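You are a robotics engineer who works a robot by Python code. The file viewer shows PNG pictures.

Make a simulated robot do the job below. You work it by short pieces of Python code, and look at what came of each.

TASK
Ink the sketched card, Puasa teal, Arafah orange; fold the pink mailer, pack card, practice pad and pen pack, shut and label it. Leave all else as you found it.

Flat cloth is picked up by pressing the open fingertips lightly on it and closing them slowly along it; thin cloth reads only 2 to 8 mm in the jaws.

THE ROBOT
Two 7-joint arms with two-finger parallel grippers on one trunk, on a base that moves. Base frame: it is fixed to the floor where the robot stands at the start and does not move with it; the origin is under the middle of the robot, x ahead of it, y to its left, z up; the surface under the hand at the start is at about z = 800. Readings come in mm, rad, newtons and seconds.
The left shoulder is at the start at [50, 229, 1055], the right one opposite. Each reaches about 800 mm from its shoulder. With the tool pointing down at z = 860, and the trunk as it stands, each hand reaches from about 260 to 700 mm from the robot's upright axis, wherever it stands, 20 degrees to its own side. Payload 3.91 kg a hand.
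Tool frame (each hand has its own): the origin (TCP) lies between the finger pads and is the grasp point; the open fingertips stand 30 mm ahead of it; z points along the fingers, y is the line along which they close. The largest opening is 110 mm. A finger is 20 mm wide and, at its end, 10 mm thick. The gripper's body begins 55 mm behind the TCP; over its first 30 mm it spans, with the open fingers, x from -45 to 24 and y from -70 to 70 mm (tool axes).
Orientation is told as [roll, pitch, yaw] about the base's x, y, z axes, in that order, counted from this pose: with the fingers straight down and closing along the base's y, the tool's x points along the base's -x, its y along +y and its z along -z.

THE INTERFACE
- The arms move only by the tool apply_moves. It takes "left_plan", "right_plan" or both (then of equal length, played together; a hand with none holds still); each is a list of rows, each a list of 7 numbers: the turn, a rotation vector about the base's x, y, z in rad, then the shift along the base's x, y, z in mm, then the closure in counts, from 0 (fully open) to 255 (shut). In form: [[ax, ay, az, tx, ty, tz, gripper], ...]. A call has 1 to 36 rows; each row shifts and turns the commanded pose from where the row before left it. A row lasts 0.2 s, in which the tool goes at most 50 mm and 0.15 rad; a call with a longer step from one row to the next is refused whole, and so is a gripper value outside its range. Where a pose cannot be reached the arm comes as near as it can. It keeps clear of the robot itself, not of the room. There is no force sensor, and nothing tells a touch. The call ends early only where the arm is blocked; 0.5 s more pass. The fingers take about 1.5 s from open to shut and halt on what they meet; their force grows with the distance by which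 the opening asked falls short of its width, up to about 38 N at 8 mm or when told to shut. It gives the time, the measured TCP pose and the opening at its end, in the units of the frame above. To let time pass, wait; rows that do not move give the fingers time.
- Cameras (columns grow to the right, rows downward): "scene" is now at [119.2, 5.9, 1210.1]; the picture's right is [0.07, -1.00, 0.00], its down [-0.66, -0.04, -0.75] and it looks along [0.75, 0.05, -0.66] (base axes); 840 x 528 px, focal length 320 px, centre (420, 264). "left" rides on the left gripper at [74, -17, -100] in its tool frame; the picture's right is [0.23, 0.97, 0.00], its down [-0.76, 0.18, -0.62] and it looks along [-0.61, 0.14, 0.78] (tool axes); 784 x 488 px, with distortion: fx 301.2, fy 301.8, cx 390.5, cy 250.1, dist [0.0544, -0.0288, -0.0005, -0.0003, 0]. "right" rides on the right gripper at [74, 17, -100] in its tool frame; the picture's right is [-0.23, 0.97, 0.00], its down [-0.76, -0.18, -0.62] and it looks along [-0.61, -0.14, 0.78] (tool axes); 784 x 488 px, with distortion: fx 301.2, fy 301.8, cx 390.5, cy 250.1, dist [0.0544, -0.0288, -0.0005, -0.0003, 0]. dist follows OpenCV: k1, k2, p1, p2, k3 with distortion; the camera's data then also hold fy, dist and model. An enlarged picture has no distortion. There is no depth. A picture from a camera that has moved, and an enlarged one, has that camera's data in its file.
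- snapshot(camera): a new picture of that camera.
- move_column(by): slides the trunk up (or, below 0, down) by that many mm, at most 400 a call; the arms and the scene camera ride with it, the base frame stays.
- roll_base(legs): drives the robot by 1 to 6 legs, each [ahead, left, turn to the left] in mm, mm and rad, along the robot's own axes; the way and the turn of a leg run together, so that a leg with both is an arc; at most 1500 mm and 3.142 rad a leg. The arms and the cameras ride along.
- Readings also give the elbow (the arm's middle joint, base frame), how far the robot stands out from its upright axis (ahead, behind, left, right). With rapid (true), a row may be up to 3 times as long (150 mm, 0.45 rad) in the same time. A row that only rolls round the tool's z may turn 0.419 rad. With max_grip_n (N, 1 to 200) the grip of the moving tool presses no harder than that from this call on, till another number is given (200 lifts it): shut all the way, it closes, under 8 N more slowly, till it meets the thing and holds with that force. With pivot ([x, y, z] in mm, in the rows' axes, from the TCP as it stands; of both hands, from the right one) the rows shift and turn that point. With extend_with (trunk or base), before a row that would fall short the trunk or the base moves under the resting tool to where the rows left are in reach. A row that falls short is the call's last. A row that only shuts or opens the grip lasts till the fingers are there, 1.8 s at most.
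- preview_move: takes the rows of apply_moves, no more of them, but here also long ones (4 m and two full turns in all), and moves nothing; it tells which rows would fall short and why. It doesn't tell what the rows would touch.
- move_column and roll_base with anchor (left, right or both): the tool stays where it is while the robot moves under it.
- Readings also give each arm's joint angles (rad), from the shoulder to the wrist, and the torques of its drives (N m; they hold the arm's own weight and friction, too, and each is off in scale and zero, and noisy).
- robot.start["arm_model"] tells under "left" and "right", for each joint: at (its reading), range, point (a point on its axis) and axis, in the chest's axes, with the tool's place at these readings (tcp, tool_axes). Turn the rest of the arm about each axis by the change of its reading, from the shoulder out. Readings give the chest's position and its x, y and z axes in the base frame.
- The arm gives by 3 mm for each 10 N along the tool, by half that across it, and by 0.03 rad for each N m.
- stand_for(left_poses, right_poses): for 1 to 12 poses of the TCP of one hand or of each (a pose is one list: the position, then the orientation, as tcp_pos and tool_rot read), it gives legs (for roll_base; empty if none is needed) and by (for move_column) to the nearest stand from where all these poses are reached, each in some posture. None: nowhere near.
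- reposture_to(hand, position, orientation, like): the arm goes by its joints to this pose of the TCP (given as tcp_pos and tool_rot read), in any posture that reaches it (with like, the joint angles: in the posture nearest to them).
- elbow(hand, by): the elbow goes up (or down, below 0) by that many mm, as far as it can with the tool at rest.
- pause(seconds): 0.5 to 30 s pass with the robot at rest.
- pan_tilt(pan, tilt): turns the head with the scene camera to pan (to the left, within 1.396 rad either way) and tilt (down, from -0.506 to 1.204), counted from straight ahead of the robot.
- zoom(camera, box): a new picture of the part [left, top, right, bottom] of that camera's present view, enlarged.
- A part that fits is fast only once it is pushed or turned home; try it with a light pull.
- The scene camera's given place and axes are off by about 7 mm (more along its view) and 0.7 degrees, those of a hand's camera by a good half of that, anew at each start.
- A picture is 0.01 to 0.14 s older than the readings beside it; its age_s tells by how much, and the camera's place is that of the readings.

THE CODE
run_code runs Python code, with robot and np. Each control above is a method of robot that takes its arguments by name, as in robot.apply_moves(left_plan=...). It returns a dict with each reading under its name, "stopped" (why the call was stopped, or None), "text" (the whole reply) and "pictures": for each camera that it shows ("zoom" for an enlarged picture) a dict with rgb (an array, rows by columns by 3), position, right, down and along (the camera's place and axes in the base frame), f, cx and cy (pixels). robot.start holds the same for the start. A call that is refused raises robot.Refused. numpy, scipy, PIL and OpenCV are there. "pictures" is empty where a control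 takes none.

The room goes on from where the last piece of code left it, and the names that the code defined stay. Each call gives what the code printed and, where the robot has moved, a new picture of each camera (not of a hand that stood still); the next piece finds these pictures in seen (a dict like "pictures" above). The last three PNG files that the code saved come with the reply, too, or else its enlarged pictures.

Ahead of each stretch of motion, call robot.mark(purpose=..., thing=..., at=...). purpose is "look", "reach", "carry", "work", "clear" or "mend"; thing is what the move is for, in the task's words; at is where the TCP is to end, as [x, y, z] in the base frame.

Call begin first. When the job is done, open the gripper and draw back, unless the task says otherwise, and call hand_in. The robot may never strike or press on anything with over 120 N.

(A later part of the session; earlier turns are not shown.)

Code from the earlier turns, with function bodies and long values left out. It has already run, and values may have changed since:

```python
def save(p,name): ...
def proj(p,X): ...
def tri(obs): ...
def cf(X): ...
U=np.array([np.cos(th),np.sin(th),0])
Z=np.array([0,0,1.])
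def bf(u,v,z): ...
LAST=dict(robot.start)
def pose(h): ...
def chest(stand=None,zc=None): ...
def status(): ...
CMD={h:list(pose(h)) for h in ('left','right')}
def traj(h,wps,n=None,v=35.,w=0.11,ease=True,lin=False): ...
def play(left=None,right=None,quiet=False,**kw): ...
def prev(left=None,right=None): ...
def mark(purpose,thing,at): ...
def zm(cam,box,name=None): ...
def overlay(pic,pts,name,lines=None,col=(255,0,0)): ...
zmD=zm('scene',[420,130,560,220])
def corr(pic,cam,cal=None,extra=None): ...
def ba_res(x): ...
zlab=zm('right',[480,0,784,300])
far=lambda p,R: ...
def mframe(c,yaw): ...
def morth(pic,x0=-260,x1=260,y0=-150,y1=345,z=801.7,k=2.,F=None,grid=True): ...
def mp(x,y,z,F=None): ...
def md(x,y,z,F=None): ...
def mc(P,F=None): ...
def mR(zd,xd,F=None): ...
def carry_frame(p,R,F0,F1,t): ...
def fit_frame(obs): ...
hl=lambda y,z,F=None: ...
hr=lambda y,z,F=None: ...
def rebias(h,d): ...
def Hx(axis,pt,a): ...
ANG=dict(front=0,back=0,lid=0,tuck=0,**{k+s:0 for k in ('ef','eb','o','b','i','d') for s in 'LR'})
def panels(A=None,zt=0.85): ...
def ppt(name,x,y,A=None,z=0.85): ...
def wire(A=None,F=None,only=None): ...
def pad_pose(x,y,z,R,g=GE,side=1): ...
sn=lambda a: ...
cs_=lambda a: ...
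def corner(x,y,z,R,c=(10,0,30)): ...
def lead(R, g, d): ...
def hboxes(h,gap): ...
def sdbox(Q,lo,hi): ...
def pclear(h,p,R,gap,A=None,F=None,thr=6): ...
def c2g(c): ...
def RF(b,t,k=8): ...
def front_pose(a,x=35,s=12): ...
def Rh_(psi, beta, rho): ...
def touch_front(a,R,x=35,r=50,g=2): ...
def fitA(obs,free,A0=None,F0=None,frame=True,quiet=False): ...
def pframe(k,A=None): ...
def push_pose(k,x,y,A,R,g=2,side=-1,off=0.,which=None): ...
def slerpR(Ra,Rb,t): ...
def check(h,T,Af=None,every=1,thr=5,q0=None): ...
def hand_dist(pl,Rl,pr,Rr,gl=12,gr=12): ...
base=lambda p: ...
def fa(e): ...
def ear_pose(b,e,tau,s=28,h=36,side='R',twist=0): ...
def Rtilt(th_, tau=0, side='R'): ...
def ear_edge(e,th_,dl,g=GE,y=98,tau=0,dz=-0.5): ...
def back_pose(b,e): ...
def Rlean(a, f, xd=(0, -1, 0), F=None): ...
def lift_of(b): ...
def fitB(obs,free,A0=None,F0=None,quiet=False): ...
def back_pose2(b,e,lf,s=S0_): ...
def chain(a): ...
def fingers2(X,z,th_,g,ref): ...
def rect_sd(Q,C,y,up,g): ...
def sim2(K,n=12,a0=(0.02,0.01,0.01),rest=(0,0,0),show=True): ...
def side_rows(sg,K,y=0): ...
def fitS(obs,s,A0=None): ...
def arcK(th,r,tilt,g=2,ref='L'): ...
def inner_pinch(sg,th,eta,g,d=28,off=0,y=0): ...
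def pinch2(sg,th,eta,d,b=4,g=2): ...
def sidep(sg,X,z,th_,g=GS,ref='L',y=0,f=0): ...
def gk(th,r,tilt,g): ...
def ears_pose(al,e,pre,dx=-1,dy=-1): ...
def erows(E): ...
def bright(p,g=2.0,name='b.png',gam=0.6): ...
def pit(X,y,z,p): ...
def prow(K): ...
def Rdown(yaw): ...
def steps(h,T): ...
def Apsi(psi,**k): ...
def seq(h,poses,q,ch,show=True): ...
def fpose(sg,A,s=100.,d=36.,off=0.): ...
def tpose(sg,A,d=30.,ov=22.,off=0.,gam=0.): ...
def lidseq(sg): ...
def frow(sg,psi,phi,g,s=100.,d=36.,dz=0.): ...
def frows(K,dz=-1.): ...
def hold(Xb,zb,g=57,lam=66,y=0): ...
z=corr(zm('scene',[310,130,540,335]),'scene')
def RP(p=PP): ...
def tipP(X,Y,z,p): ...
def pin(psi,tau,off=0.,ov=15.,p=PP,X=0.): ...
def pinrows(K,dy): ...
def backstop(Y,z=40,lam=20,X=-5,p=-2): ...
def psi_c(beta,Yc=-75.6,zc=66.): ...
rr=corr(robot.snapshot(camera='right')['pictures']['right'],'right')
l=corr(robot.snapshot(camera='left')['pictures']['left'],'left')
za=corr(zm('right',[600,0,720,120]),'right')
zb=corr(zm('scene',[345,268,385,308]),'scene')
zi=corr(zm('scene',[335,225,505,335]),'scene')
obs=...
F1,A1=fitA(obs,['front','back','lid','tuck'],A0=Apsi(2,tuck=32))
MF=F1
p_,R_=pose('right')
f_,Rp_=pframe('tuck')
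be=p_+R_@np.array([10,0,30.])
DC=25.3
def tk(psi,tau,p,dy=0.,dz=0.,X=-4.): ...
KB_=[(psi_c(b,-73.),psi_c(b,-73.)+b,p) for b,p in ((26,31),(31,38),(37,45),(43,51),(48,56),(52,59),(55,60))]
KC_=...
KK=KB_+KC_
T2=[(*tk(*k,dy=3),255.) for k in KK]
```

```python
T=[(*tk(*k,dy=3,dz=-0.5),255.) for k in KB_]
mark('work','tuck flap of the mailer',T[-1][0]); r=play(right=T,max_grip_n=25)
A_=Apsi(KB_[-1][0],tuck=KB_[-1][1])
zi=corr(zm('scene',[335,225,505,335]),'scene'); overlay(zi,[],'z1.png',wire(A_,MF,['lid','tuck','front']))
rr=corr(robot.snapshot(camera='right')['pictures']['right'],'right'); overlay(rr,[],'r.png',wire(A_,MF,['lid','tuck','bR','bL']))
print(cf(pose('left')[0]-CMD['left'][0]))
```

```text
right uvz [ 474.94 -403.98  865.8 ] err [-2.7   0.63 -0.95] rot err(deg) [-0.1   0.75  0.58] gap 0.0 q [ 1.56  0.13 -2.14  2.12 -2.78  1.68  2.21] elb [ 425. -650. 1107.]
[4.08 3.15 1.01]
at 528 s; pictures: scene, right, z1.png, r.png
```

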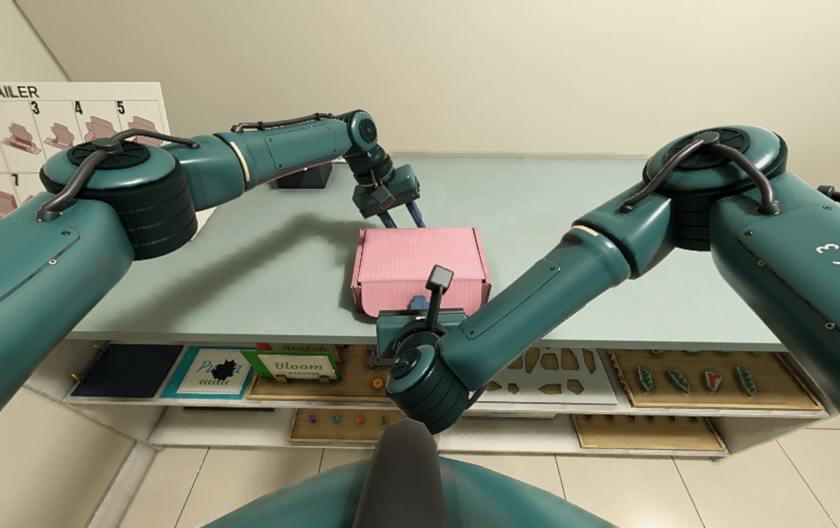

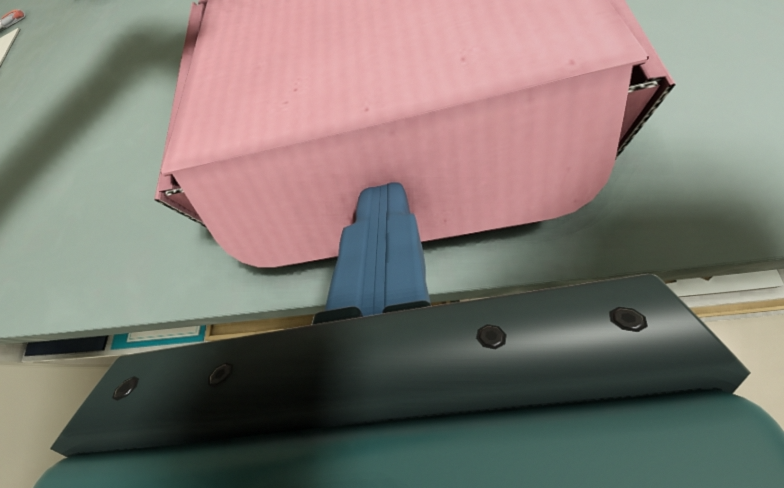

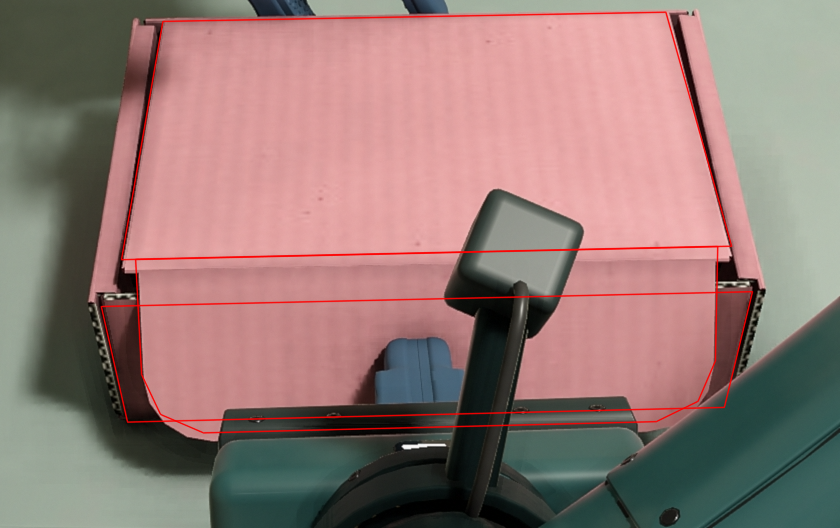

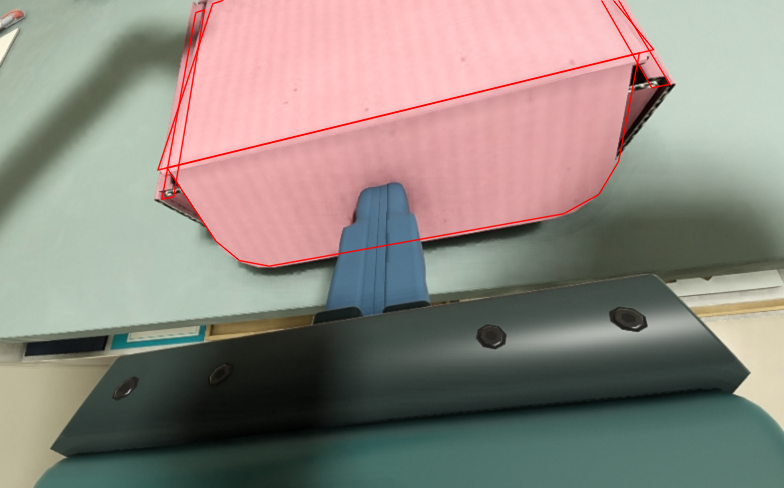

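```python
obs=[(zi,(92,304),'oL',(-176.8,-73.2,0.85)),(zi,(762,290),'oR',(176.8,-73.2,0.85)),(zi,(134,19),'oL',(-176.8,73.2,0.85)),(zi,(696,10),'oR',(176.8,73.2,0.85)),(zi,(104,298),'front',(-108,-136.8,0.85)),(zi,(751,284),'front',(108,-136.8,0.85)),(zi,(123,270),'lid',(-100.2,276.8,0.85)),(zi,(730,257),'lid',(100.2,276.8,0.85)),(zi,(200,440),'tuck',(-76,336.8,0.85)),(zi,(146,20),'back',(-108,136.8,0.85)),(zi,(688,12),'back',(108,136.8,0.85)),
 (rr,(157,200),'oL',(-176.8,-73.2,0.5)),(rr,(673,84),'oR',(176.8,-73.2,0.5)),(rr,(162,173),'lid',(-100.2,276.8,0.85)),(rr,(647,60),'lid',(100.2,276.8,0.85)),(rr,(262,268),'tuck',(-76,336.8,0.0)),(rr,(568,214),'tuck',(76,336.8,0.0))]
F1,A1=fitA(obs,['front','back','lid','tuck'],A0=Apsi(4.5,tuck=55))
print(180-A1['back']-A1['lid'])
p_,R_=pose('right'); sv=MF; MF=F1; f_,Rp_=pframe('tuck',A1)
for sx in (10,-10): be=p_+R_@np.array([sx,0,30.]); print(mc(be),Rp_.T@(be-f_(0,276.8)))
print('hinge',ppt('tuck',0,276.8,A1)); ANG.update({k:float(v) for k,v in A1.items()})
```

```text
centre [ 589.  -403.9] yaw 2.34 {'front': np.float64(91.2), 'back': np.float64(89.4), 'lid': np.float64(85.9), 'tuck': np.float64(57.5)} res [-1.  -2.2 -0.4 -1.5  1.8 -0.5 -1.6 -0.3 -2.  -0.7 -0.7  0.5 -0.8 -4.5  0.2 -3.2  2.7  0.3 -2.   0.8 -1.6  0.2  3.3  1.7  0.2  4.4  1.4  0.6  2.3 -1.3  7.5
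  3.  -3.7  6.6]
4.657137696850654
[ -4.98 -83.09  59.05] [-4.98 24.11 -2.07]
[ -4.82 -93.31  41.86] [-4.82 43.99  0.17]
hinge [  0.   -66.87  77.01]
at 528 s; pictures: none, as the robot has not moved
```

```python
DC=24.
K1=[(psi_c(b,-71.8)+e,psi_c(b,-71.8)+e+b,p) for b,p,e in ((57,62,0.1),(61,63,0.4),(64,63,1.2))]
K2=[(13.5,78,62),(19,83,61),(24,87.5,60),(27,92.5,60),(28.3,98,59),(27.8,103.5,57)]
print(np.round(K1,1).tolist())
KK=K1+K2; T=[(*tk(*k,dy=d_,dz=0.5,X=-4.5),255.) for k,d_ in zip(KK,[3,3,3.2,3.5,3.7,3.8,4,4,4])]; print(mc(CMD['right'][0]),steps('right',T)); check('right',T,Af=lambda i:Apsi(KK[i][0],tuck=KK[i][1]),thr=3,every=1); r=prev(right=T)
if 'every' in r['text']:
    mark('work','tuck flap of the mailer',T[-1][0]); r=play(right=T,max_grip_n=25)
A_=Apsi(KK[-1][0],tuck=KK[-1][1])
zi=corr(zm('scene',[335,215,505,335]),'scene'); overlay(zi,[],'z1.png',wire(A_,MF,['lid','tuck','front']))
rr=corr(robot.snapshot(camera='right')['pictures']['right'],'right'); overlay(rr,[],'r.png',wire(A_,MF,['lid','tuck','front']))
print(cf(pose('left')[0]-CMD['left'][0]))
```

```text
[[4.1, 61.1, 62.0], [5.2, 66.2, 63.0], [6.7, 70.7, 63.0]]
[  -3.82 -111.31   66.75] (17.2, 0.035)
0 [  -4. -111.   63.] [ 1.55  0.11 -2.16  2.1  -2.82  1.71  2.24] e 0.0 elb z 1100 {'f+:tuck': -1.7, 'f-:tuck': -1.7} hands 112
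1 [  -5. -108.   63.] [ 1.56  0.1  -2.17  2.09 -2.83  1.72  2.25] e 0.0 elb z 1101 {'f+:tuck': -2.0, 'f-:tuck': -2.0} hands 112
2 [  -4. -106.   66.] [ 1.56  0.11 -2.17  2.09 -2.83  1.71  2.24] e 0.0 elb z 1104 {'f+:tuck': -2.3, 'f-:tuck': -2.3} hands 110
3 [  -4. -103.   83.] [ 1.6   0.13 -2.13  2.11 -2.78  1.69  2.21] e 0.0 elb z 1116 {'f+:tuck': -2.6, 'f-:tuck': -2.6} hands 97
4 [ -4. -99.  96.] [ 1.63  0.15 -2.09  2.13 -2.73  1.68  2.18] e 0.0 elb z 1127 {'f+:tuck': -2.7, 'f-:tuck': -2.7} hands 84
5 [ -5. -94. 108.] [ 1.66  0.17 -2.06  2.13 -2.69  1.65  2.15] e 0.0 elb z 1136 {'f+:tuck': -2.7, 'f-:tuck': -2.7} hands 73
6 [ -5. -90. 115.] [ 1.68  0.18 -2.05  2.13 -2.67  1.64  2.13] e 0.0 elb z 1140 {'f+:tuck': -2.9, 'f-:tuck': -2.9} hands 66
7 [ -4. -87. 117.] [ 1.68  0.19 -2.03  2.12 -2.65  1.62  2.12] e 0.0 elb z 1143 {'f+:tuck': -2.9, 'f-:tuck': -2.9} hands 63
8 [ -5. -85. 116.] [ 1.69  0.2  -2.02  2.11 -2.61  1.59  2.09] e 0.0 elb z 1144 {'f+:tuck': -2.8, 'f-:tuck': -2.8} hands 63
every row is in reach
right uvz [ 500.31 -402.24  913.6 ] err [-3.76  0.61 -2.82] rot err(deg) [0.43 0.12 0.71] gap 0.0 q [ 1.74  0.18 -2.06  2.13 -2.59  1.56  2.14] elb [ 423. -665. 1156.]
[5.3  4.11 2.71]
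at 531 s; pictures: scene, right, z1.png, r.png
```

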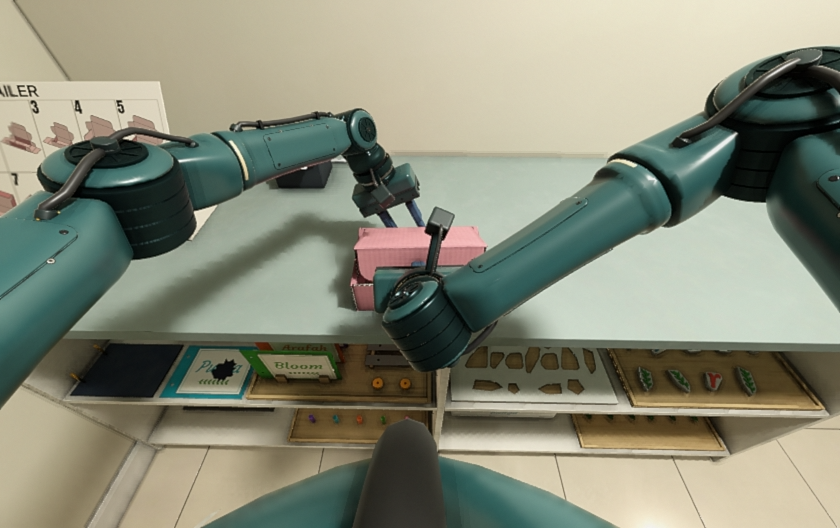

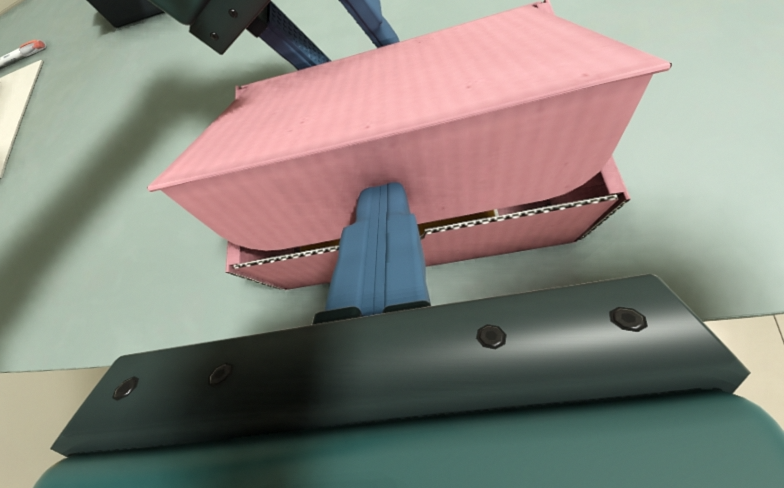

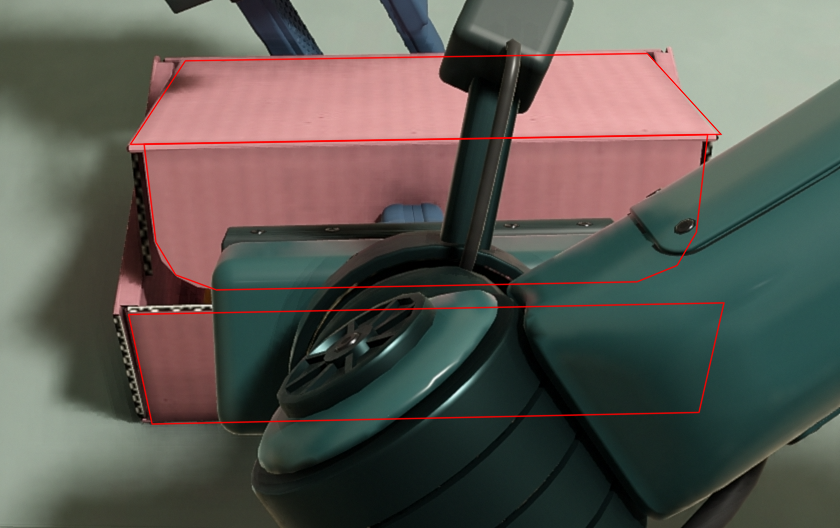

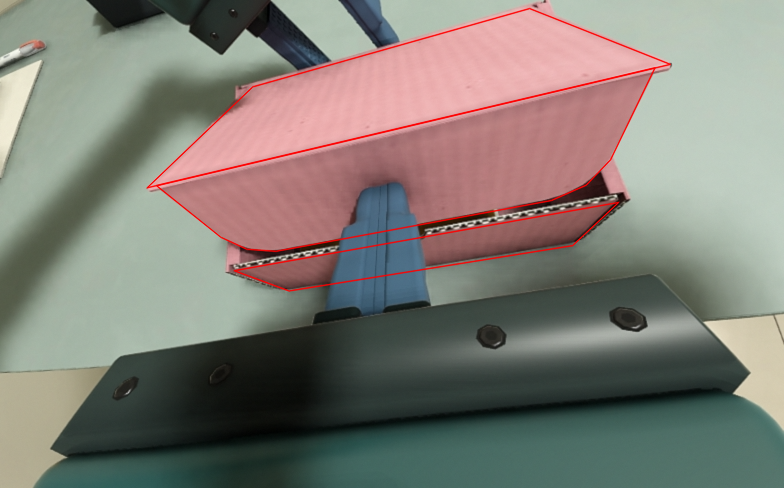

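```python
obs=[(zi,(116,316),'oL',(-176.8,-73.2,0.85)),(zi,(156,58),'oL',(-176.8,73.2,0.85)),(zi,(669,49),'oR',(176.8,73.2,0.85)),(zi,(127,309),'front',(-108,-136.8,0.85)),(zi,(129,149),'lid',(-100.2,276.8,0.85)),(zi,(719,137),'lid',(100.2,276.8,0.85)),(zi,(211,289),'tuck',(-76,336.8,0.0)),
 (rr,(227,272),'oL',(-176.8,-73.2,0.5)),(rr,(628,199),'oR',(176.8,-73.2,0.5)),(rr,(149,188),'lid',(-100.2,276.8,0.85)),(rr,(670,66),'lid',(100.2,276.8,0.85)),(rr,(272,251),'tuck',(-76,336.8,0.0)),(rr,(556,197),'tuck',(76,336.8,0.0)),(rr,(233,267),'front',(-108,-136.8,0.85)),(rr,(618,195),'front',(108,-136.8,0.85)),(rr,(237,87),'oL',(-176.8,73.2,0.5))]
F1,A1=fitA(obs,['front','back','lid','tuck'],A0=A_)
print(180-A1['back']-A1['lid'],'tip',ppt('tuck',0,336.8,A1),'wall top',ppt('front',0,-136.8,A1))
p_,R_=pose('right'); MF=F1; f_,Rp_=pframe('tuck',A1); be=p_+R_@np.array([10,0,30.]); print(mc(be),Rp_.T@(be-f_(0,276.8)))
ANG.update({k:float(v) for k,v in A1.items()})
z2=zm('right',[480,140,640,240],'z2.png')
```

```text
centre [ 590.5 -403.3] yaw 2.58 {'front': np.float64(92.2), 'back': np.float64(91.6), 'lid': np.float64(60.7), 'tuck': np.float64(105.5)} res [ 1.8 -0.2  1.6 -1.1  0.5 -1.5  1.2  0.2 -0.4 -2.1  0.9 -1.8  4.4  1.3  0.1  1.1 -1.1  1.8 -3.1  2.4 -0.7 -0.4  3.6  0.2 -6.2  2.5  0.6 -0.3 -2.6  1.4  0.1
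  0.8]
27.75164520323481 tip [  0.   -66.45  72.19] wall top [  0.   -69.48  65.6 ]
[ -5.43 -59.5  105.59] [-5.43 25.88 -0.32]
at 531 s; pictures: z2.png
```

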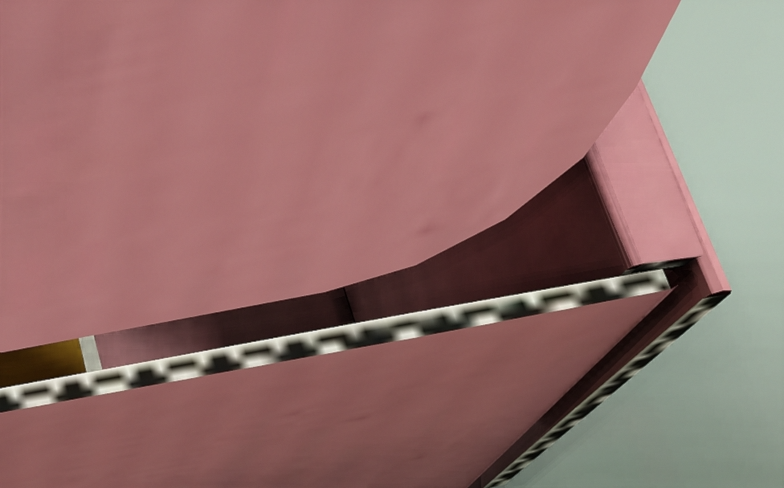

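```python
DC=25.9
KK=[(27.3,109,57),(25,110,56),(22.5,109,55),(20,106.5,54),(17.8,104,53),(16,102,52)]
T=[(*tk(*k,dy=d_,dz=z_,X=-5),255.) for k,d_,z_ in zip(KK,[4.2,4.4,4.4,4,3.6,3.2],[2,1,0.5,0.5,0.5,0.5])]; print(mc(CMD['right'][0]),[mc(t[0]).round(1).tolist() for t in T])
mark('work','tuck flap of the mailer',T[-1][0]); r=play(right=T,max_grip_n=25)
A_=Apsi(KK[-1][0],tuck=KK[-1][1])
zi=corr(zm('scene',[335,215,505,335]),'scene'); overlay(zi,[],'z1.png',wire(A_,MF,['lid','front']))
z2=zm('right',[480,80,700,220],'z2.png')
print(cf(pose('left')[0]-CMD['left'][0]))
```

```text
[ -4.34 -86.36 116.42] [[-5.0, -85.5, 114.3], [-5.0, -86.1, 108.6], [-5.0, -87.8, 102.9], [-5.0, -90.2, 97.8], [-5.0, -92.3, 93.2], [-5.0, -93.9, 89.5]]
right uvz [ 494.04 -402.51  887.5 ] err [-2.47  0.02 -2.05] rot err(deg) [0.45 0.34 0.5 ] gap 0.0 q [ 1.7   0.18 -2.07  2.1  -2.56  1.51  2.14] elb [ 423. -665. 1145.]
[4.57 3.9  1.11]
at 532 s; pictures: scene, right, z1.png, z2.png
```

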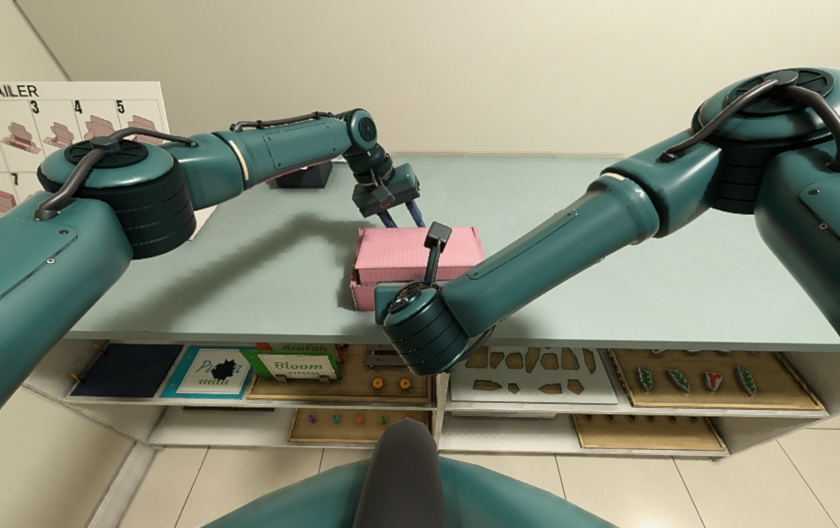

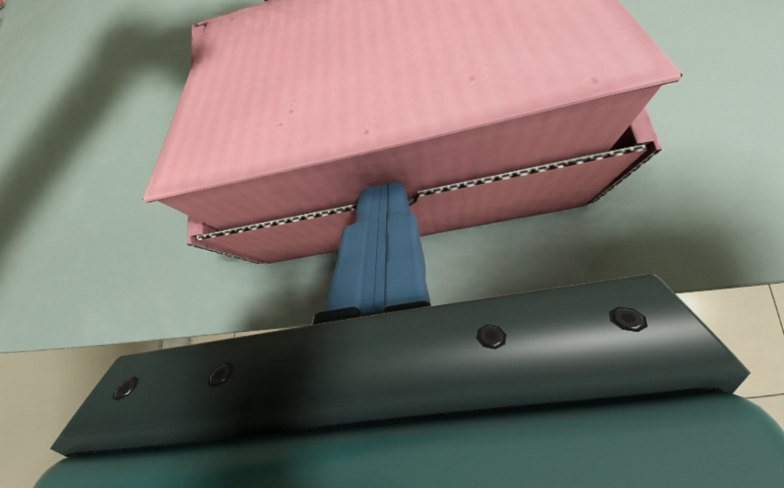

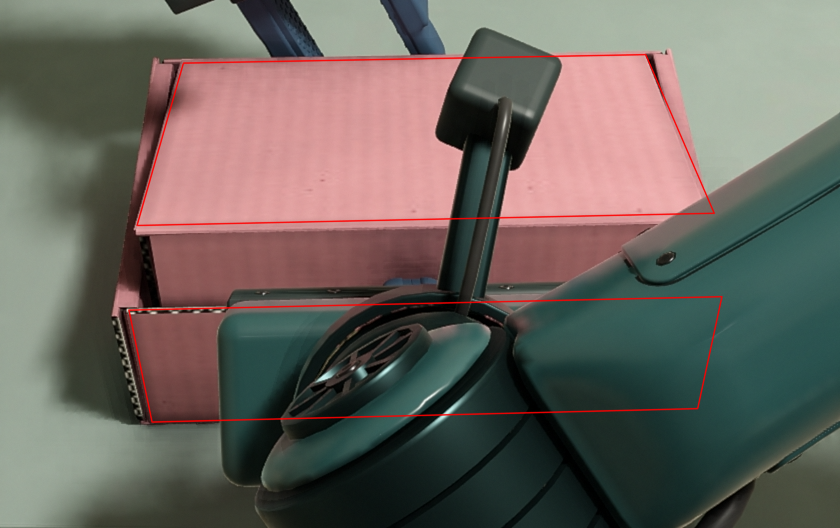

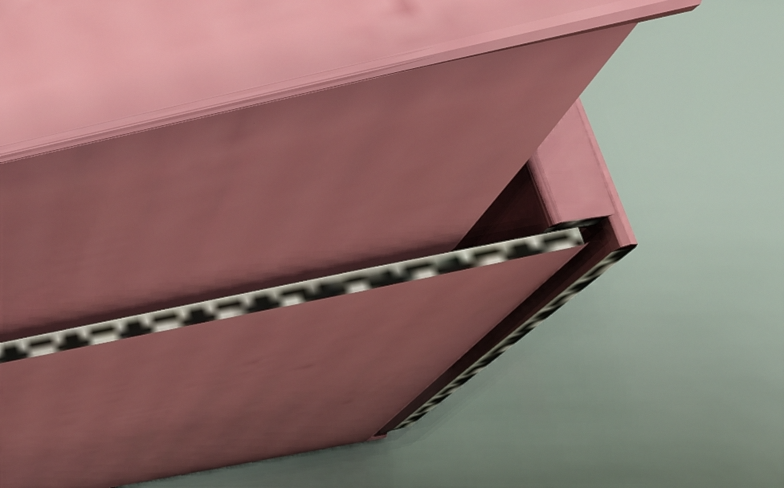

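```python
ANG.update(Apsi(15,tuck=101))
def lidp(X,Y,zc,lam=24):   # shut fingers; lower front corner of the tip at height zc
    R=Rlean(-lam,0); return mp(X,Y,zc+10*sn(lam))-30*R[:,2],R
p_,R_=CMD['left']
W_=[(p_+md(0,9,4),R_,36),(p_+md(-6,12,48),R_,20),(*lidp(-32,35,100),4),(*lidp(-38,-18,104),0),(*lidp(-38,-22,94),0)]
TL=traj('left',W_,v=22); print(len(TL),steps('left',TL)); q=check('left',TL,thr=8)
pr_,Rr_=CMD['right']
TR=[(pr_+md(0,-1.2,0),Rr_,255.)]
mark('reach','lid of the mailer',TL[-1][0])
r=play(left=TL,right=TR,max_grip_n=200)
zi=corr(zm('scene',[325,205,505,335]),'scene'); overlay(zi,[],'z1.png',wire(ANG,MF,['lid','front']))
```

```text
10 (24.7, 0.013)
0 [-23.  87.  71.] [ 1.51  0.08 -1.77  0.64  2.09 -1.23  0.46] e 0.0 elb z 1093 {'f+:back': 4.1, 'f+b:back': 5.9, 'f-:back': 4.4, 'f+:lid': 6.7, 'f+b:lid': 6.2, 'f-:lid': 5.2} hands 84
1 [-26.  89.  91.] [ 1.54  0.09 -1.76  0.65  2.1  -1.25  0.47] e 0.0 elb z 1103 {'f+:back': 6.6, 'f-:back': 7.8, 'f+:lid': 7.2, 'f-:lid': 7.8} hands 83
2 [-28.  90. 112.] [ 1.58  0.1  -1.75  0.66  2.11 -1.28  0.49] e 0.0 elb z 1114 {} hands 81
3 [-32.  84. 121.] [ 1.6   0.15 -1.76  0.76  2.1  -1.26  0.54] e 0.0 elb z 1122 {} hands 74
4 [-38.  64. 127.] [ 1.64  0.25 -1.78  0.98  2.08 -1.2   0.64] e 0.0 elb z 1132 {} hands 56
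5 [-43.  40. 131.] [ 1.67  0.34 -1.79  1.17  2.04 -1.14  0.74] e 0.0 elb z 1142 {} hands 41
6 [-46.  19. 133.] [ 1.7   0.4  -1.81  1.31  2.02 -1.1   0.81] e 0.0 elb z 1148 {} hands 37
7 [-49.  -3. 135.] [ 1.72  0.45 -1.82  1.43  2.   -1.07  0.88] e 0.0 elb z 1154 {} hands 39
8 [-50. -18. 135.] [ 1.74  0.49 -1.83  1.51  1.98 -1.05  0.93] e 0.0 elb z 1157 {} hands 40
9 [-50. -22. 125.] [ 1.73  0.49 -1.84  1.53  1.97 -1.03  0.94] e 0.0 elb z 1154 {'f+:lid': 0.6, 'f-:lid': 4.2} hands 37
left uvz [ 568.11 -353.23  925.6 ] err [1.8  0.91 0.13] rot err(deg) [ 0.41 -0.27 -0.18] gap 0.0 q [ 1.73  0.49 -1.84  1.52  1.96 -1.03  0.93] elb [ 384.  -45. 1154.]
right uvz [ 493.65 -403.27  887.6 ] err [-1.66 -0.69 -1.95] rot err(deg) [0.45 0.22 0.5 ] gap 0.0 q [ 1.7   0.18 -2.07  2.1  -2.56  1.51  2.14] elb [ 426. -668. 1144.]
at 535 s; pictures: scene, left, z1.png
```

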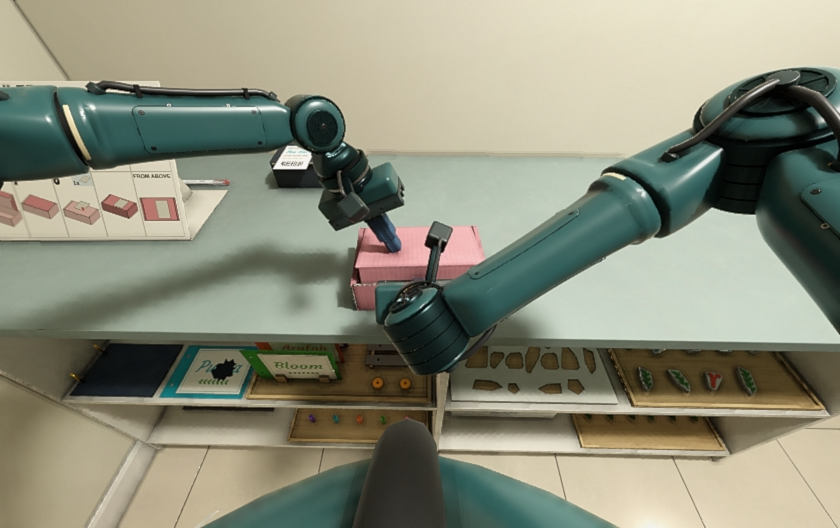

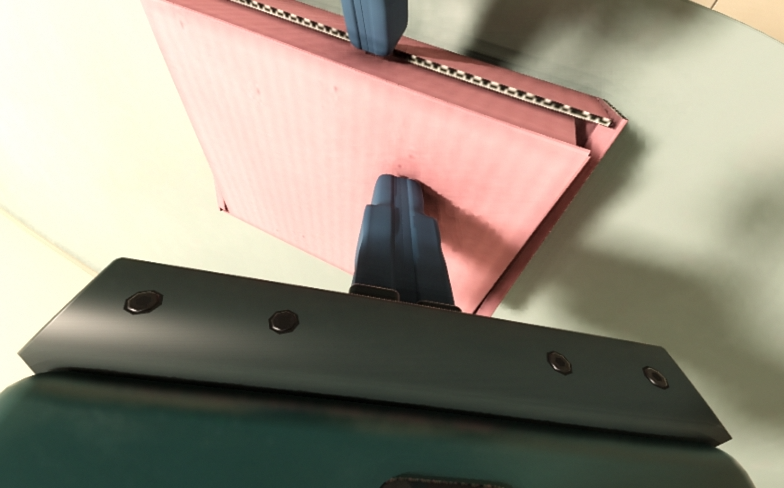

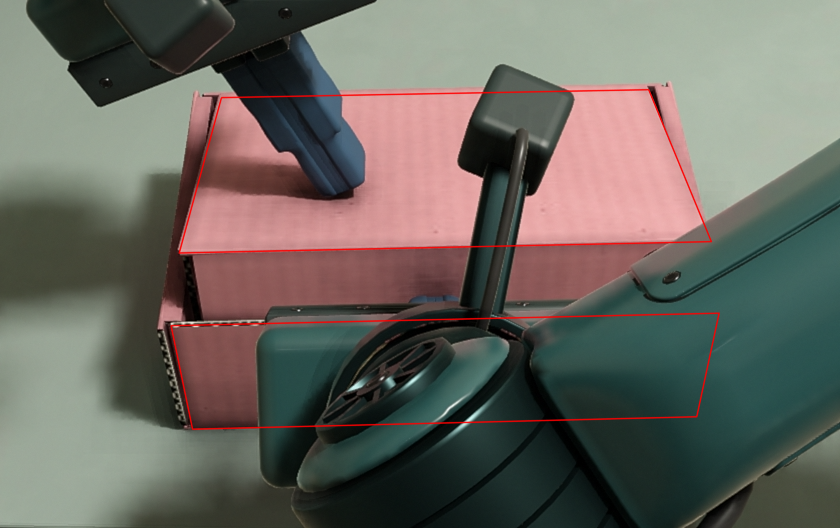

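```python
pr_,Rr_=CMD['right']
TR=traj('right',[(pr_+md(0,-12,2),Rr_,None),(*tipP(45,-95,105,42),None),(*tipP(150,-65,135,15),None)],v=22,w=0.1)
TL=[(*lidp(-38,Y_,z_),255.) for Y_,z_ in ((-22,93),(-22.3,92),(-23.5,86),(-24.7,78),(-25.3,71),(-25.5,66),(-25.5,62))]
print(len(TR),steps('right',TR)); q=check('right',TR,thr=6,every=2)
mark('work','lid of the mailer',TL[-1][0])
r=play(left=TL,right=TR,max_grip_n=200)
zi=corr(zm('scene',[325,205,505,335]),'scene'); save(zi,'z1.png')
```

```text
10 (25.1, 0.085)
0 [  -5. -107.   91.] [ 1.7   0.17 -2.06  2.13 -2.54  1.55  2.15] e 0.0 elb z 1145 {} hands 40
2 [  26. -112.  115.] [ 1.78  0.32 -2.    2.22 -2.39  1.47  2.05] e 0.0 elb z 1168 {} hands 38
4 [  63. -115.  136.] [ 1.86  0.49 -1.94  2.26 -2.18  1.37  1.87] e 0.0 elb z 1187 {} hands 55
6 [ 101. -103.  152.] [ 1.9   0.65 -1.9   2.19 -1.92  1.3   1.59] e 0.0 elb z 1193 {} hands 83
8 [140. -80. 162.] [ 1.91  0.74 -1.87  2.03 -1.67  1.31  1.27] e 0.0 elb z 1189 {} hands 103
9 [150. -73. 164.] [ 1.91  0.75 -1.86  1.97 -1.62  1.32  1.2 ] e 0.0 elb z 1188 {} hands 111
left uvz [ 564.32 -352.88  895.6 ] err [1.51 1.41 2.13] rot err(deg) [ 0.35 -0.39 -0.23] gap 0.0 q [ 1.67  0.49 -1.87  1.53  1.92 -0.98  0.93] elb [ 388.  -41. 1138.]
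right uvz [ 522.35 -556.37  962.4 ] err [-2.25  0.05 -1.58] rot err(deg) [0.93 0.32 0.56] gap 0.0 q [ 1.94  0.75 -1.91  1.98 -1.59  1.28  1.19] elb [ 344. -829. 1192.]
at 538 s; pictures: scene, right, left, z1.png
```

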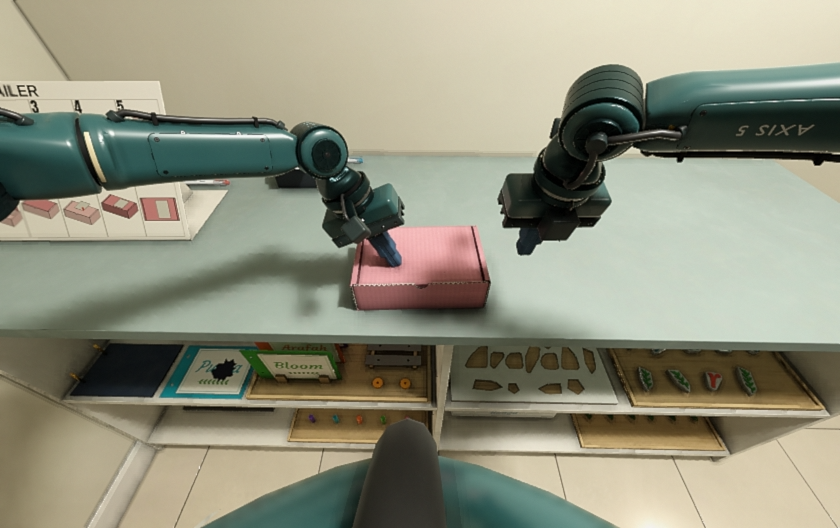

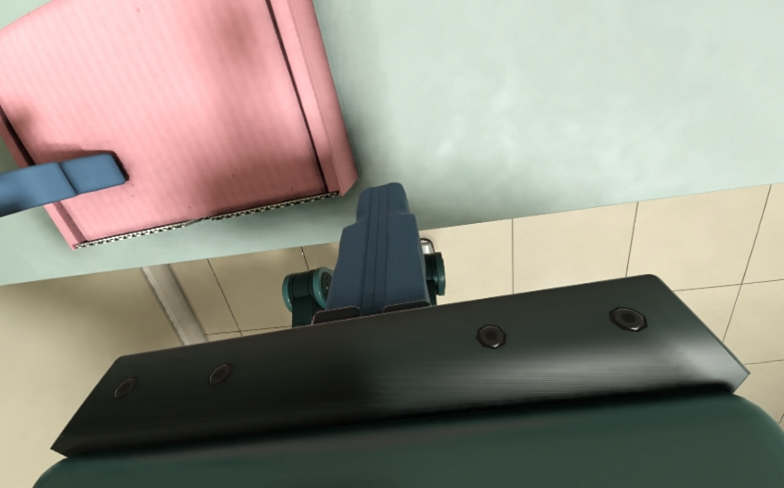

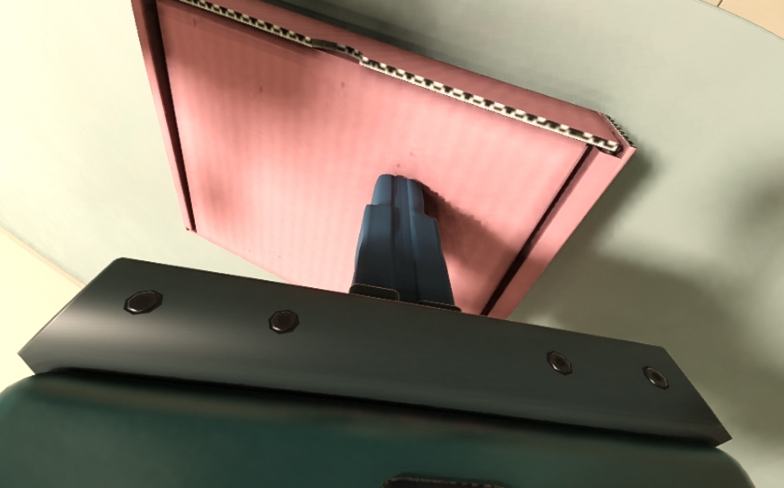

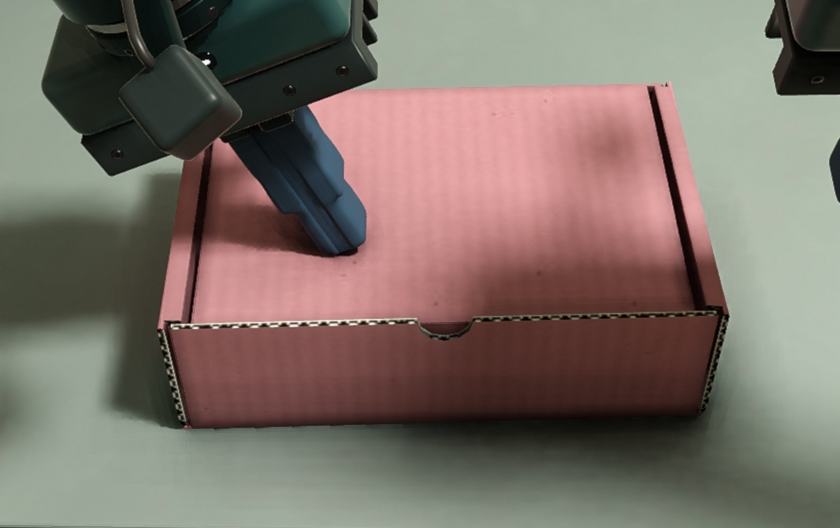

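```python
TL=[(*lidp(-38,-25.5,z_),255.) for z_ in (66,72,80)]
mark('clear','lid of the mailer',TL[-1][0])
r=play(left=TL,max_grip_n=200)
zi=corr(zm('scene',[335,215,505,325]),'scene'); save(zi,'z1.png')
save(zlab,'z2.png'); save(zmD,'z3.png')
```

```text
left uvz [ 565.47 -351.71  910.9 ] err [ 2.65  2.59 -0.57] rot err(deg) [ 0.35 -0.27 -0.12] gap 0.0 q [ 1.7   0.49 -1.85  1.54  1.93 -1.01  0.94] elb [ 384.  -41. 1144.]
at 539 s; pictures: scene, left, z1.png, z2.png, z3.png
```

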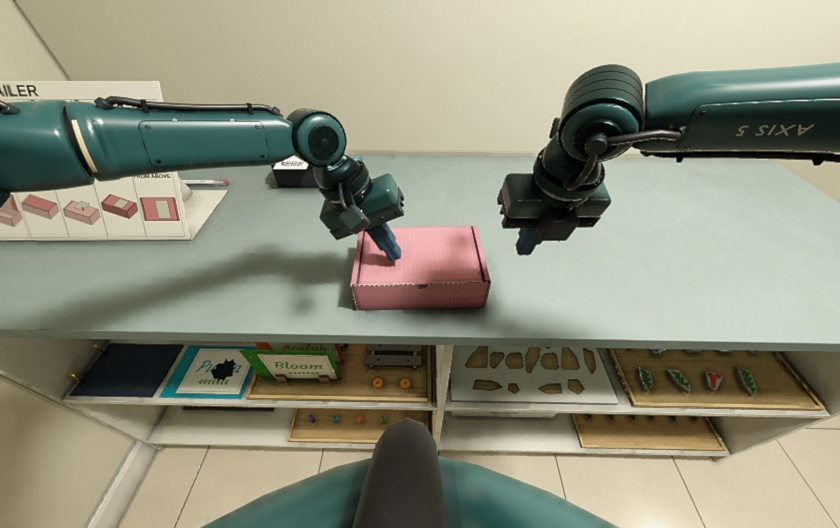

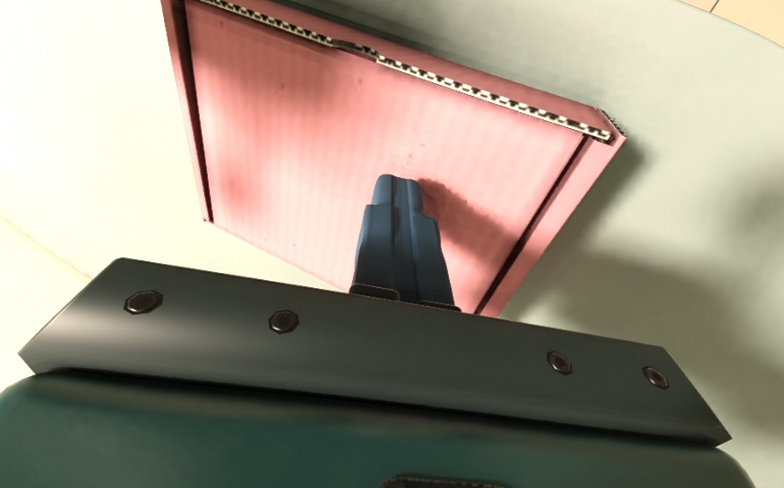

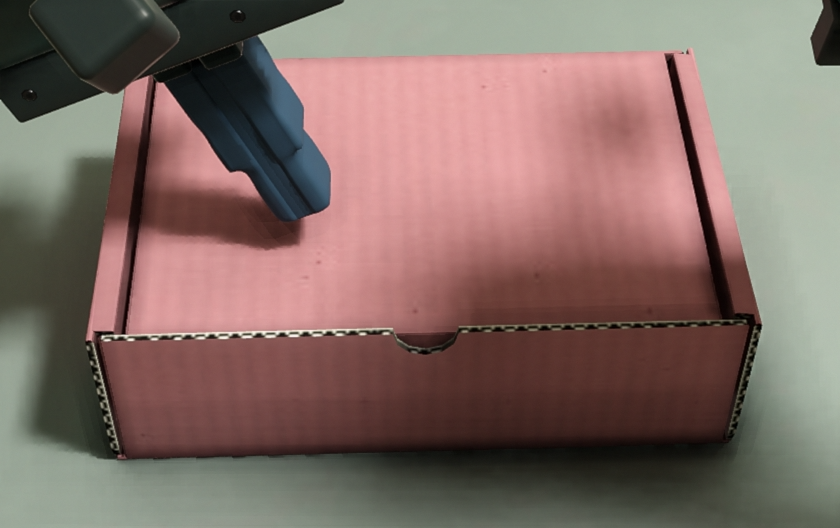

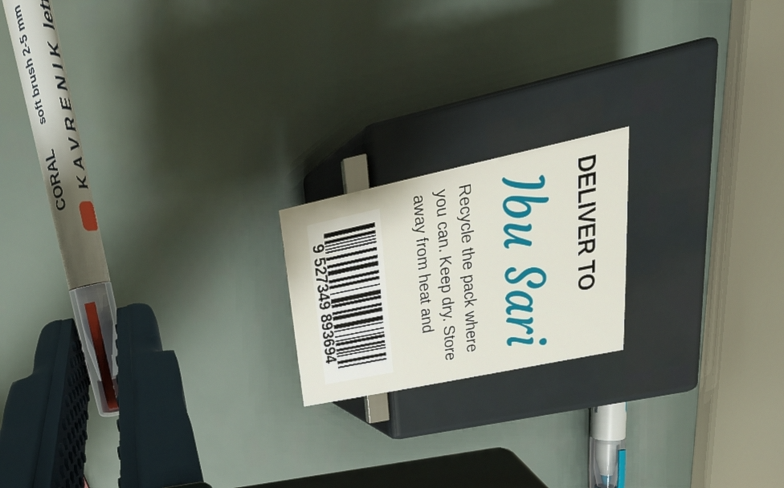

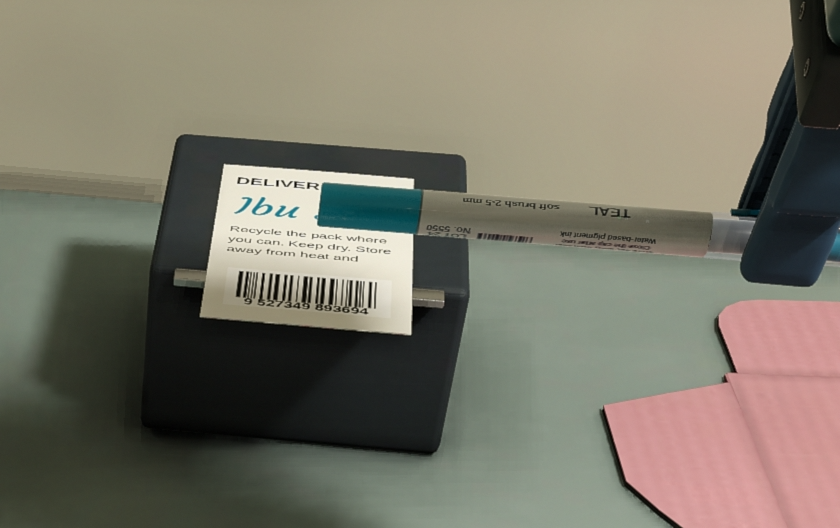

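```python
cs1=[(629,127),(624,350),(303,406),(279,210)]; cs2=[(224,165),(414,178),(411,334),(200,317)]; cs3=[(61,44),(142,45),(116,104),(31,104)]
for a,b,c in zip(cs1,cs2,cs3):
    for L_ in ([(zlab,*a),(zmD,*b)],[(zlab,*a),(zmD,*b),(z,*c)]):
        o=tri(L_); P_=o[0] if isinstance(o,tuple) else o; print(cf(P_).round(1),[ (proj(p,P_)[0]-np.array([u_,v_])).round(1).tolist() for p,u_,v_ in L_],end=' | ')
    print()
print(cf(zlab['position']),cf(zmD['position']))
```

```text
[983.  -49.  874.1] [[1.6, -9.8], [7.0, 1.5]] | [982.7 -48.7 873.6] [[-0.6, -10.1], [6.0, 2.9], [0.6, -1.1]] | 
[ 977.2 -126.2  880.5] [[-4.2, -7.4], [7.3, -2.7]] | [ 985.  -128.1  873.1] [[0.2, -8.2], [9.7, 5.0], [-1.4, -2.0]] | 
[ 863.  -128.4  878.5] [[-2.0, -5.8], [6.8, -1.6]] | [ 866.3 -130.8  873.3] [[3.0, -4.3], [11.4, 6.5], [-3.6, -1.5]] | 
[863.5 -51.4 875.5] [[-0.5, -6.8], [6.3, 1.3]] | [866.1 -52.5 872. ] [[4.2, -3.6], [9.2, 6.2], [-3.7, -0.8]] | 
[ 811.94  -76.33 1070.5 ] [ 251.14  -87.96 1254.2 ]
at 539 s; pictures: none, as the robot has not moved
```

```python
def Rlab(pitch,yaw=0.,side=1):
    zt=bf(cs_(pitch)*cs_(yaw),cs_(pitch)*sn(yaw),-sn(pitch)); xt=side*bf(-sn(yaw),cs_(yaw),0); return np.stack([xt,np.cross(zt,xt),zt],1)
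c0,C0=chest()
for du,dz in ((60,0),(75,0),(60,-60),(45,-90)):
  for side in (1,):
    ch=(c0+U*du+Z*dz,C0); print(du,dz,side)
    Rg=Rlab(0,0,side); Rq=Rlab(10,2.5,side)
    P_=[(pose('left')[0]+U*du,pose('left')[1]),(bf(720,-180,940),Rlab(45,0,side)),(bf(800,-91,876),Rg),(bf(853,-91,874),Rg),(bf(780,-120,930),Rg),(bf(560,-380,930),Rq),(bf(520,-423,892),Rq),(bf(490,-423,895),Rq)]
    seq('left',P_,np.array(LAST['left_joint angles']),ch)
```

```text
60 0 1
   left 1 [ 1.94  0.72 -2.21  1.75  0.93 -0.79 -0.18] e 0.0 0.0 elb [ 393.   19. 1192.] wr [ 586. -180. 1074.]
   left 2 [ 1.29  0.76 -1.92  1.29 -0.77 -0.79  0.88] e 0.0 0.0 elb [ 388.   27. 1041.] wr [610. -91. 876.]
   left 3 [ 1.27  0.59 -1.9   0.97 -0.85 -0.66  1.03] e 0.0 0.0 elb [ 417.  -15. 1030.] wr [663. -91. 874.]
   left 4 [ 1.41  0.83 -1.93  1.54 -0.58 -0.85  0.66] e 0.0 0.0 elb [ 380.   43. 1071.] wr [ 590. -120.  930.]
   left 5 [ 1.26  0.29 -1.86  2.13 -0.22 -1.91  0.22] e 0.0 0.0 elb [ 451. -103. 1016.] wr [ 373. -388.  963.]
   left 6 [ 1.03  0.14 -1.84  2.02 -0.42 -1.98  0.13] e 0.0 0.0 elb [ 429. -147.  951.] wr [ 333. -431.  925.]
   left 7 [ 0.83  0.16 -1.74  2.08 -0.64 -1.98 -0.07] e 0.0 0.0 elb [ 392. -145.  903.] wr [ 303. -431.  928.]
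75 0 1
   left 1 [ 1.96  0.75 -2.22  1.82  0.9  -0.82 -0.15] e 0.0 0.0 elb [ 402.   26. 1193.] wr [ 586. -180. 1074.]
   left 2 [ 1.31  0.79 -1.97  1.37 -0.76 -0.83  0.87] e 0.0 0.0 elb [ 398.   35. 1048.] wr [610. -91. 876.]
   left 3 [ 1.3   0.64 -1.95  1.07 -0.8  -0.71  1.  ] e 0.0 0.0 elb [ 426.   -3. 1037.] wr [663. -91. 874.]
   left 4 [ 1.43  0.86 -1.97  1.61 -0.58 -0.9   0.66] e 0.0 0.0 elb [ 389.   50. 1077.] wr [ 590. -120.  930.]
   left 5 [ 1.24  0.28 -1.87  2.16 -0.24 -1.96  0.22] e 0.0 0.0 elb [ 466. -106. 1011.] wr [ 373. -388.  963.]
   left 6 [ 0.92  0.15 -1.79  2.05 -0.54 -1.98  0.03] e 0.0 0.0 elb [ 425. -145.  924.] wr [ 333. -431.  925.]
   left 7 [ 0.75  0.15 -1.72  2.1  -0.72 -1.98 -0.13] e 0.0 0.0 elb [ 390. -146.  886.] wr [ 303. -431.  928.]
60 -60 1
   left 1 [ 1.99  0.77 -2.07  1.76  1.08 -0.91 -0.36] e 0.0 0.0 elb [ 381.   29. 1142.] wr [ 586. -180. 1074.]
   left 2 [ 1.34  0.85 -1.8   1.43 -0.64 -0.72  0.67] e 0.0 0.0 elb [ 373.   47. 1000.] wr [610. -91. 876.]
   left 3 [ 1.33  0.69 -1.77  1.14 -0.7  -0.59  0.77] e 0.0 0.0 elb [405.  10. 991.] wr [663. -91. 874.]
   left 4 [ 1.47  0.9  -1.83  1.64 -0.43 -0.8   0.47] e 0.0 0.0 elb [ 368.   57. 1029.] wr [ 590. -120.  930.]
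   left 5 [ 1.35  0.29 -1.74  2.21 -0.1  -1.95  0.13] e 0.0 0.0 elb [ 459. -101.  985.] wr [ 373. -388.  963.]
   left 6 [ 0.94  0.15 -1.6   2.13 -0.5  -1.98 -0.16] e 0.0 0.0 elb [ 415. -147.  871.] wr [ 333. -431.  925.]
   left 7 [ 0.76  0.12 -1.54  2.19 -0.7  -1.98 -0.34] e 0.0 0.0 elb [ 380. -158.  830.] wr [ 303. -431.  928.]
45 -90 1
   left 1 [ 2.    0.75 -2.01  1.68  1.18 -0.94 -0.47] e 0.0 0.0 elb [ 369.   24. 1117.] wr [ 586. -180. 1074.]
   left 2 [ 1.35  0.85 -1.71  1.41 -0.56 -0.65  0.55] e 0.0 0.0 elb [360.  46. 973.] wr [610. -91. 876.]
   left 3 [ 1.34  0.68 -1.67  1.1  -0.64 -0.51  0.65] e 0.0 0.0 elb [393.   7. 964.] wr [663. -91. 874.]
   left 4 [ 1.49  0.89 -1.75  1.61 -0.34 -0.74  0.36] e 0.0 0.0 elb [ 356.   55. 1003.] wr [ 590. -120.  930.]
   left 5 [ 1.43  0.31 -1.68  2.2   0.   -1.92  0.11] e 0.0 0.0 elb [448. -97. 980.] wr [ 373. -388.  963.]
   left 6 [ 1.    0.14 -1.53  2.14 -0.42 -1.98 -0.2 ] e 0.0 0.0 elb [ 413. -149.  859.] wr [ 333. -431.  925.]
   left 7 [ 0.8   0.09 -1.45  2.21 -0.64 -1.98 -0.41] e 0.0 0.0 elb [ 376. -164.  810.] wr [ 303. -431.  928.]
at 539 s; pictures: none, as the robot has not moved
```

```python
print(status())
print(MF)
r=robot.snapshot(camera='scene')
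S0=r['pictures']['scene']
save(S0['rgb'],'s0.png') if False else None
from PIL import Image
Image.fromarray(S0['rgb']).resize((1680,1056),Image.LANCZOS).save('s0.png')
```

```text
t 538.5 stop None stand [  60.95 -406.91] 1.2 chest z 1114.4
left uvz [ 565.47 -351.71  910.9 ] z [ 0.02 -0.4  -0.92] y [-0.04  0.92 -0.4 ] gap 0.0 q [ 1.7   0.49 -1.85  1.54  1.93 -1.01  0.94] elb [ 383.5   -41.31 1143.8 ]
right uvz [ 522.51 -555.88  962.4 ] z [ 0.26  0.02 -0.97] y [ 0.05 -1.   -0.01] gap 0.0 q [ 1.94  0.75 -1.91  1.98 -1.6   1.28  1.2 ] elb [ 347.36 -829.19 1196.5 ]
None
(array([ 633.64, -331.51,    0.  ]), array([ 0.16, -0.99,  0.  ]), array([0.99, 0.16, 0.  ]))
at 539 s; pictures: s0.png
```

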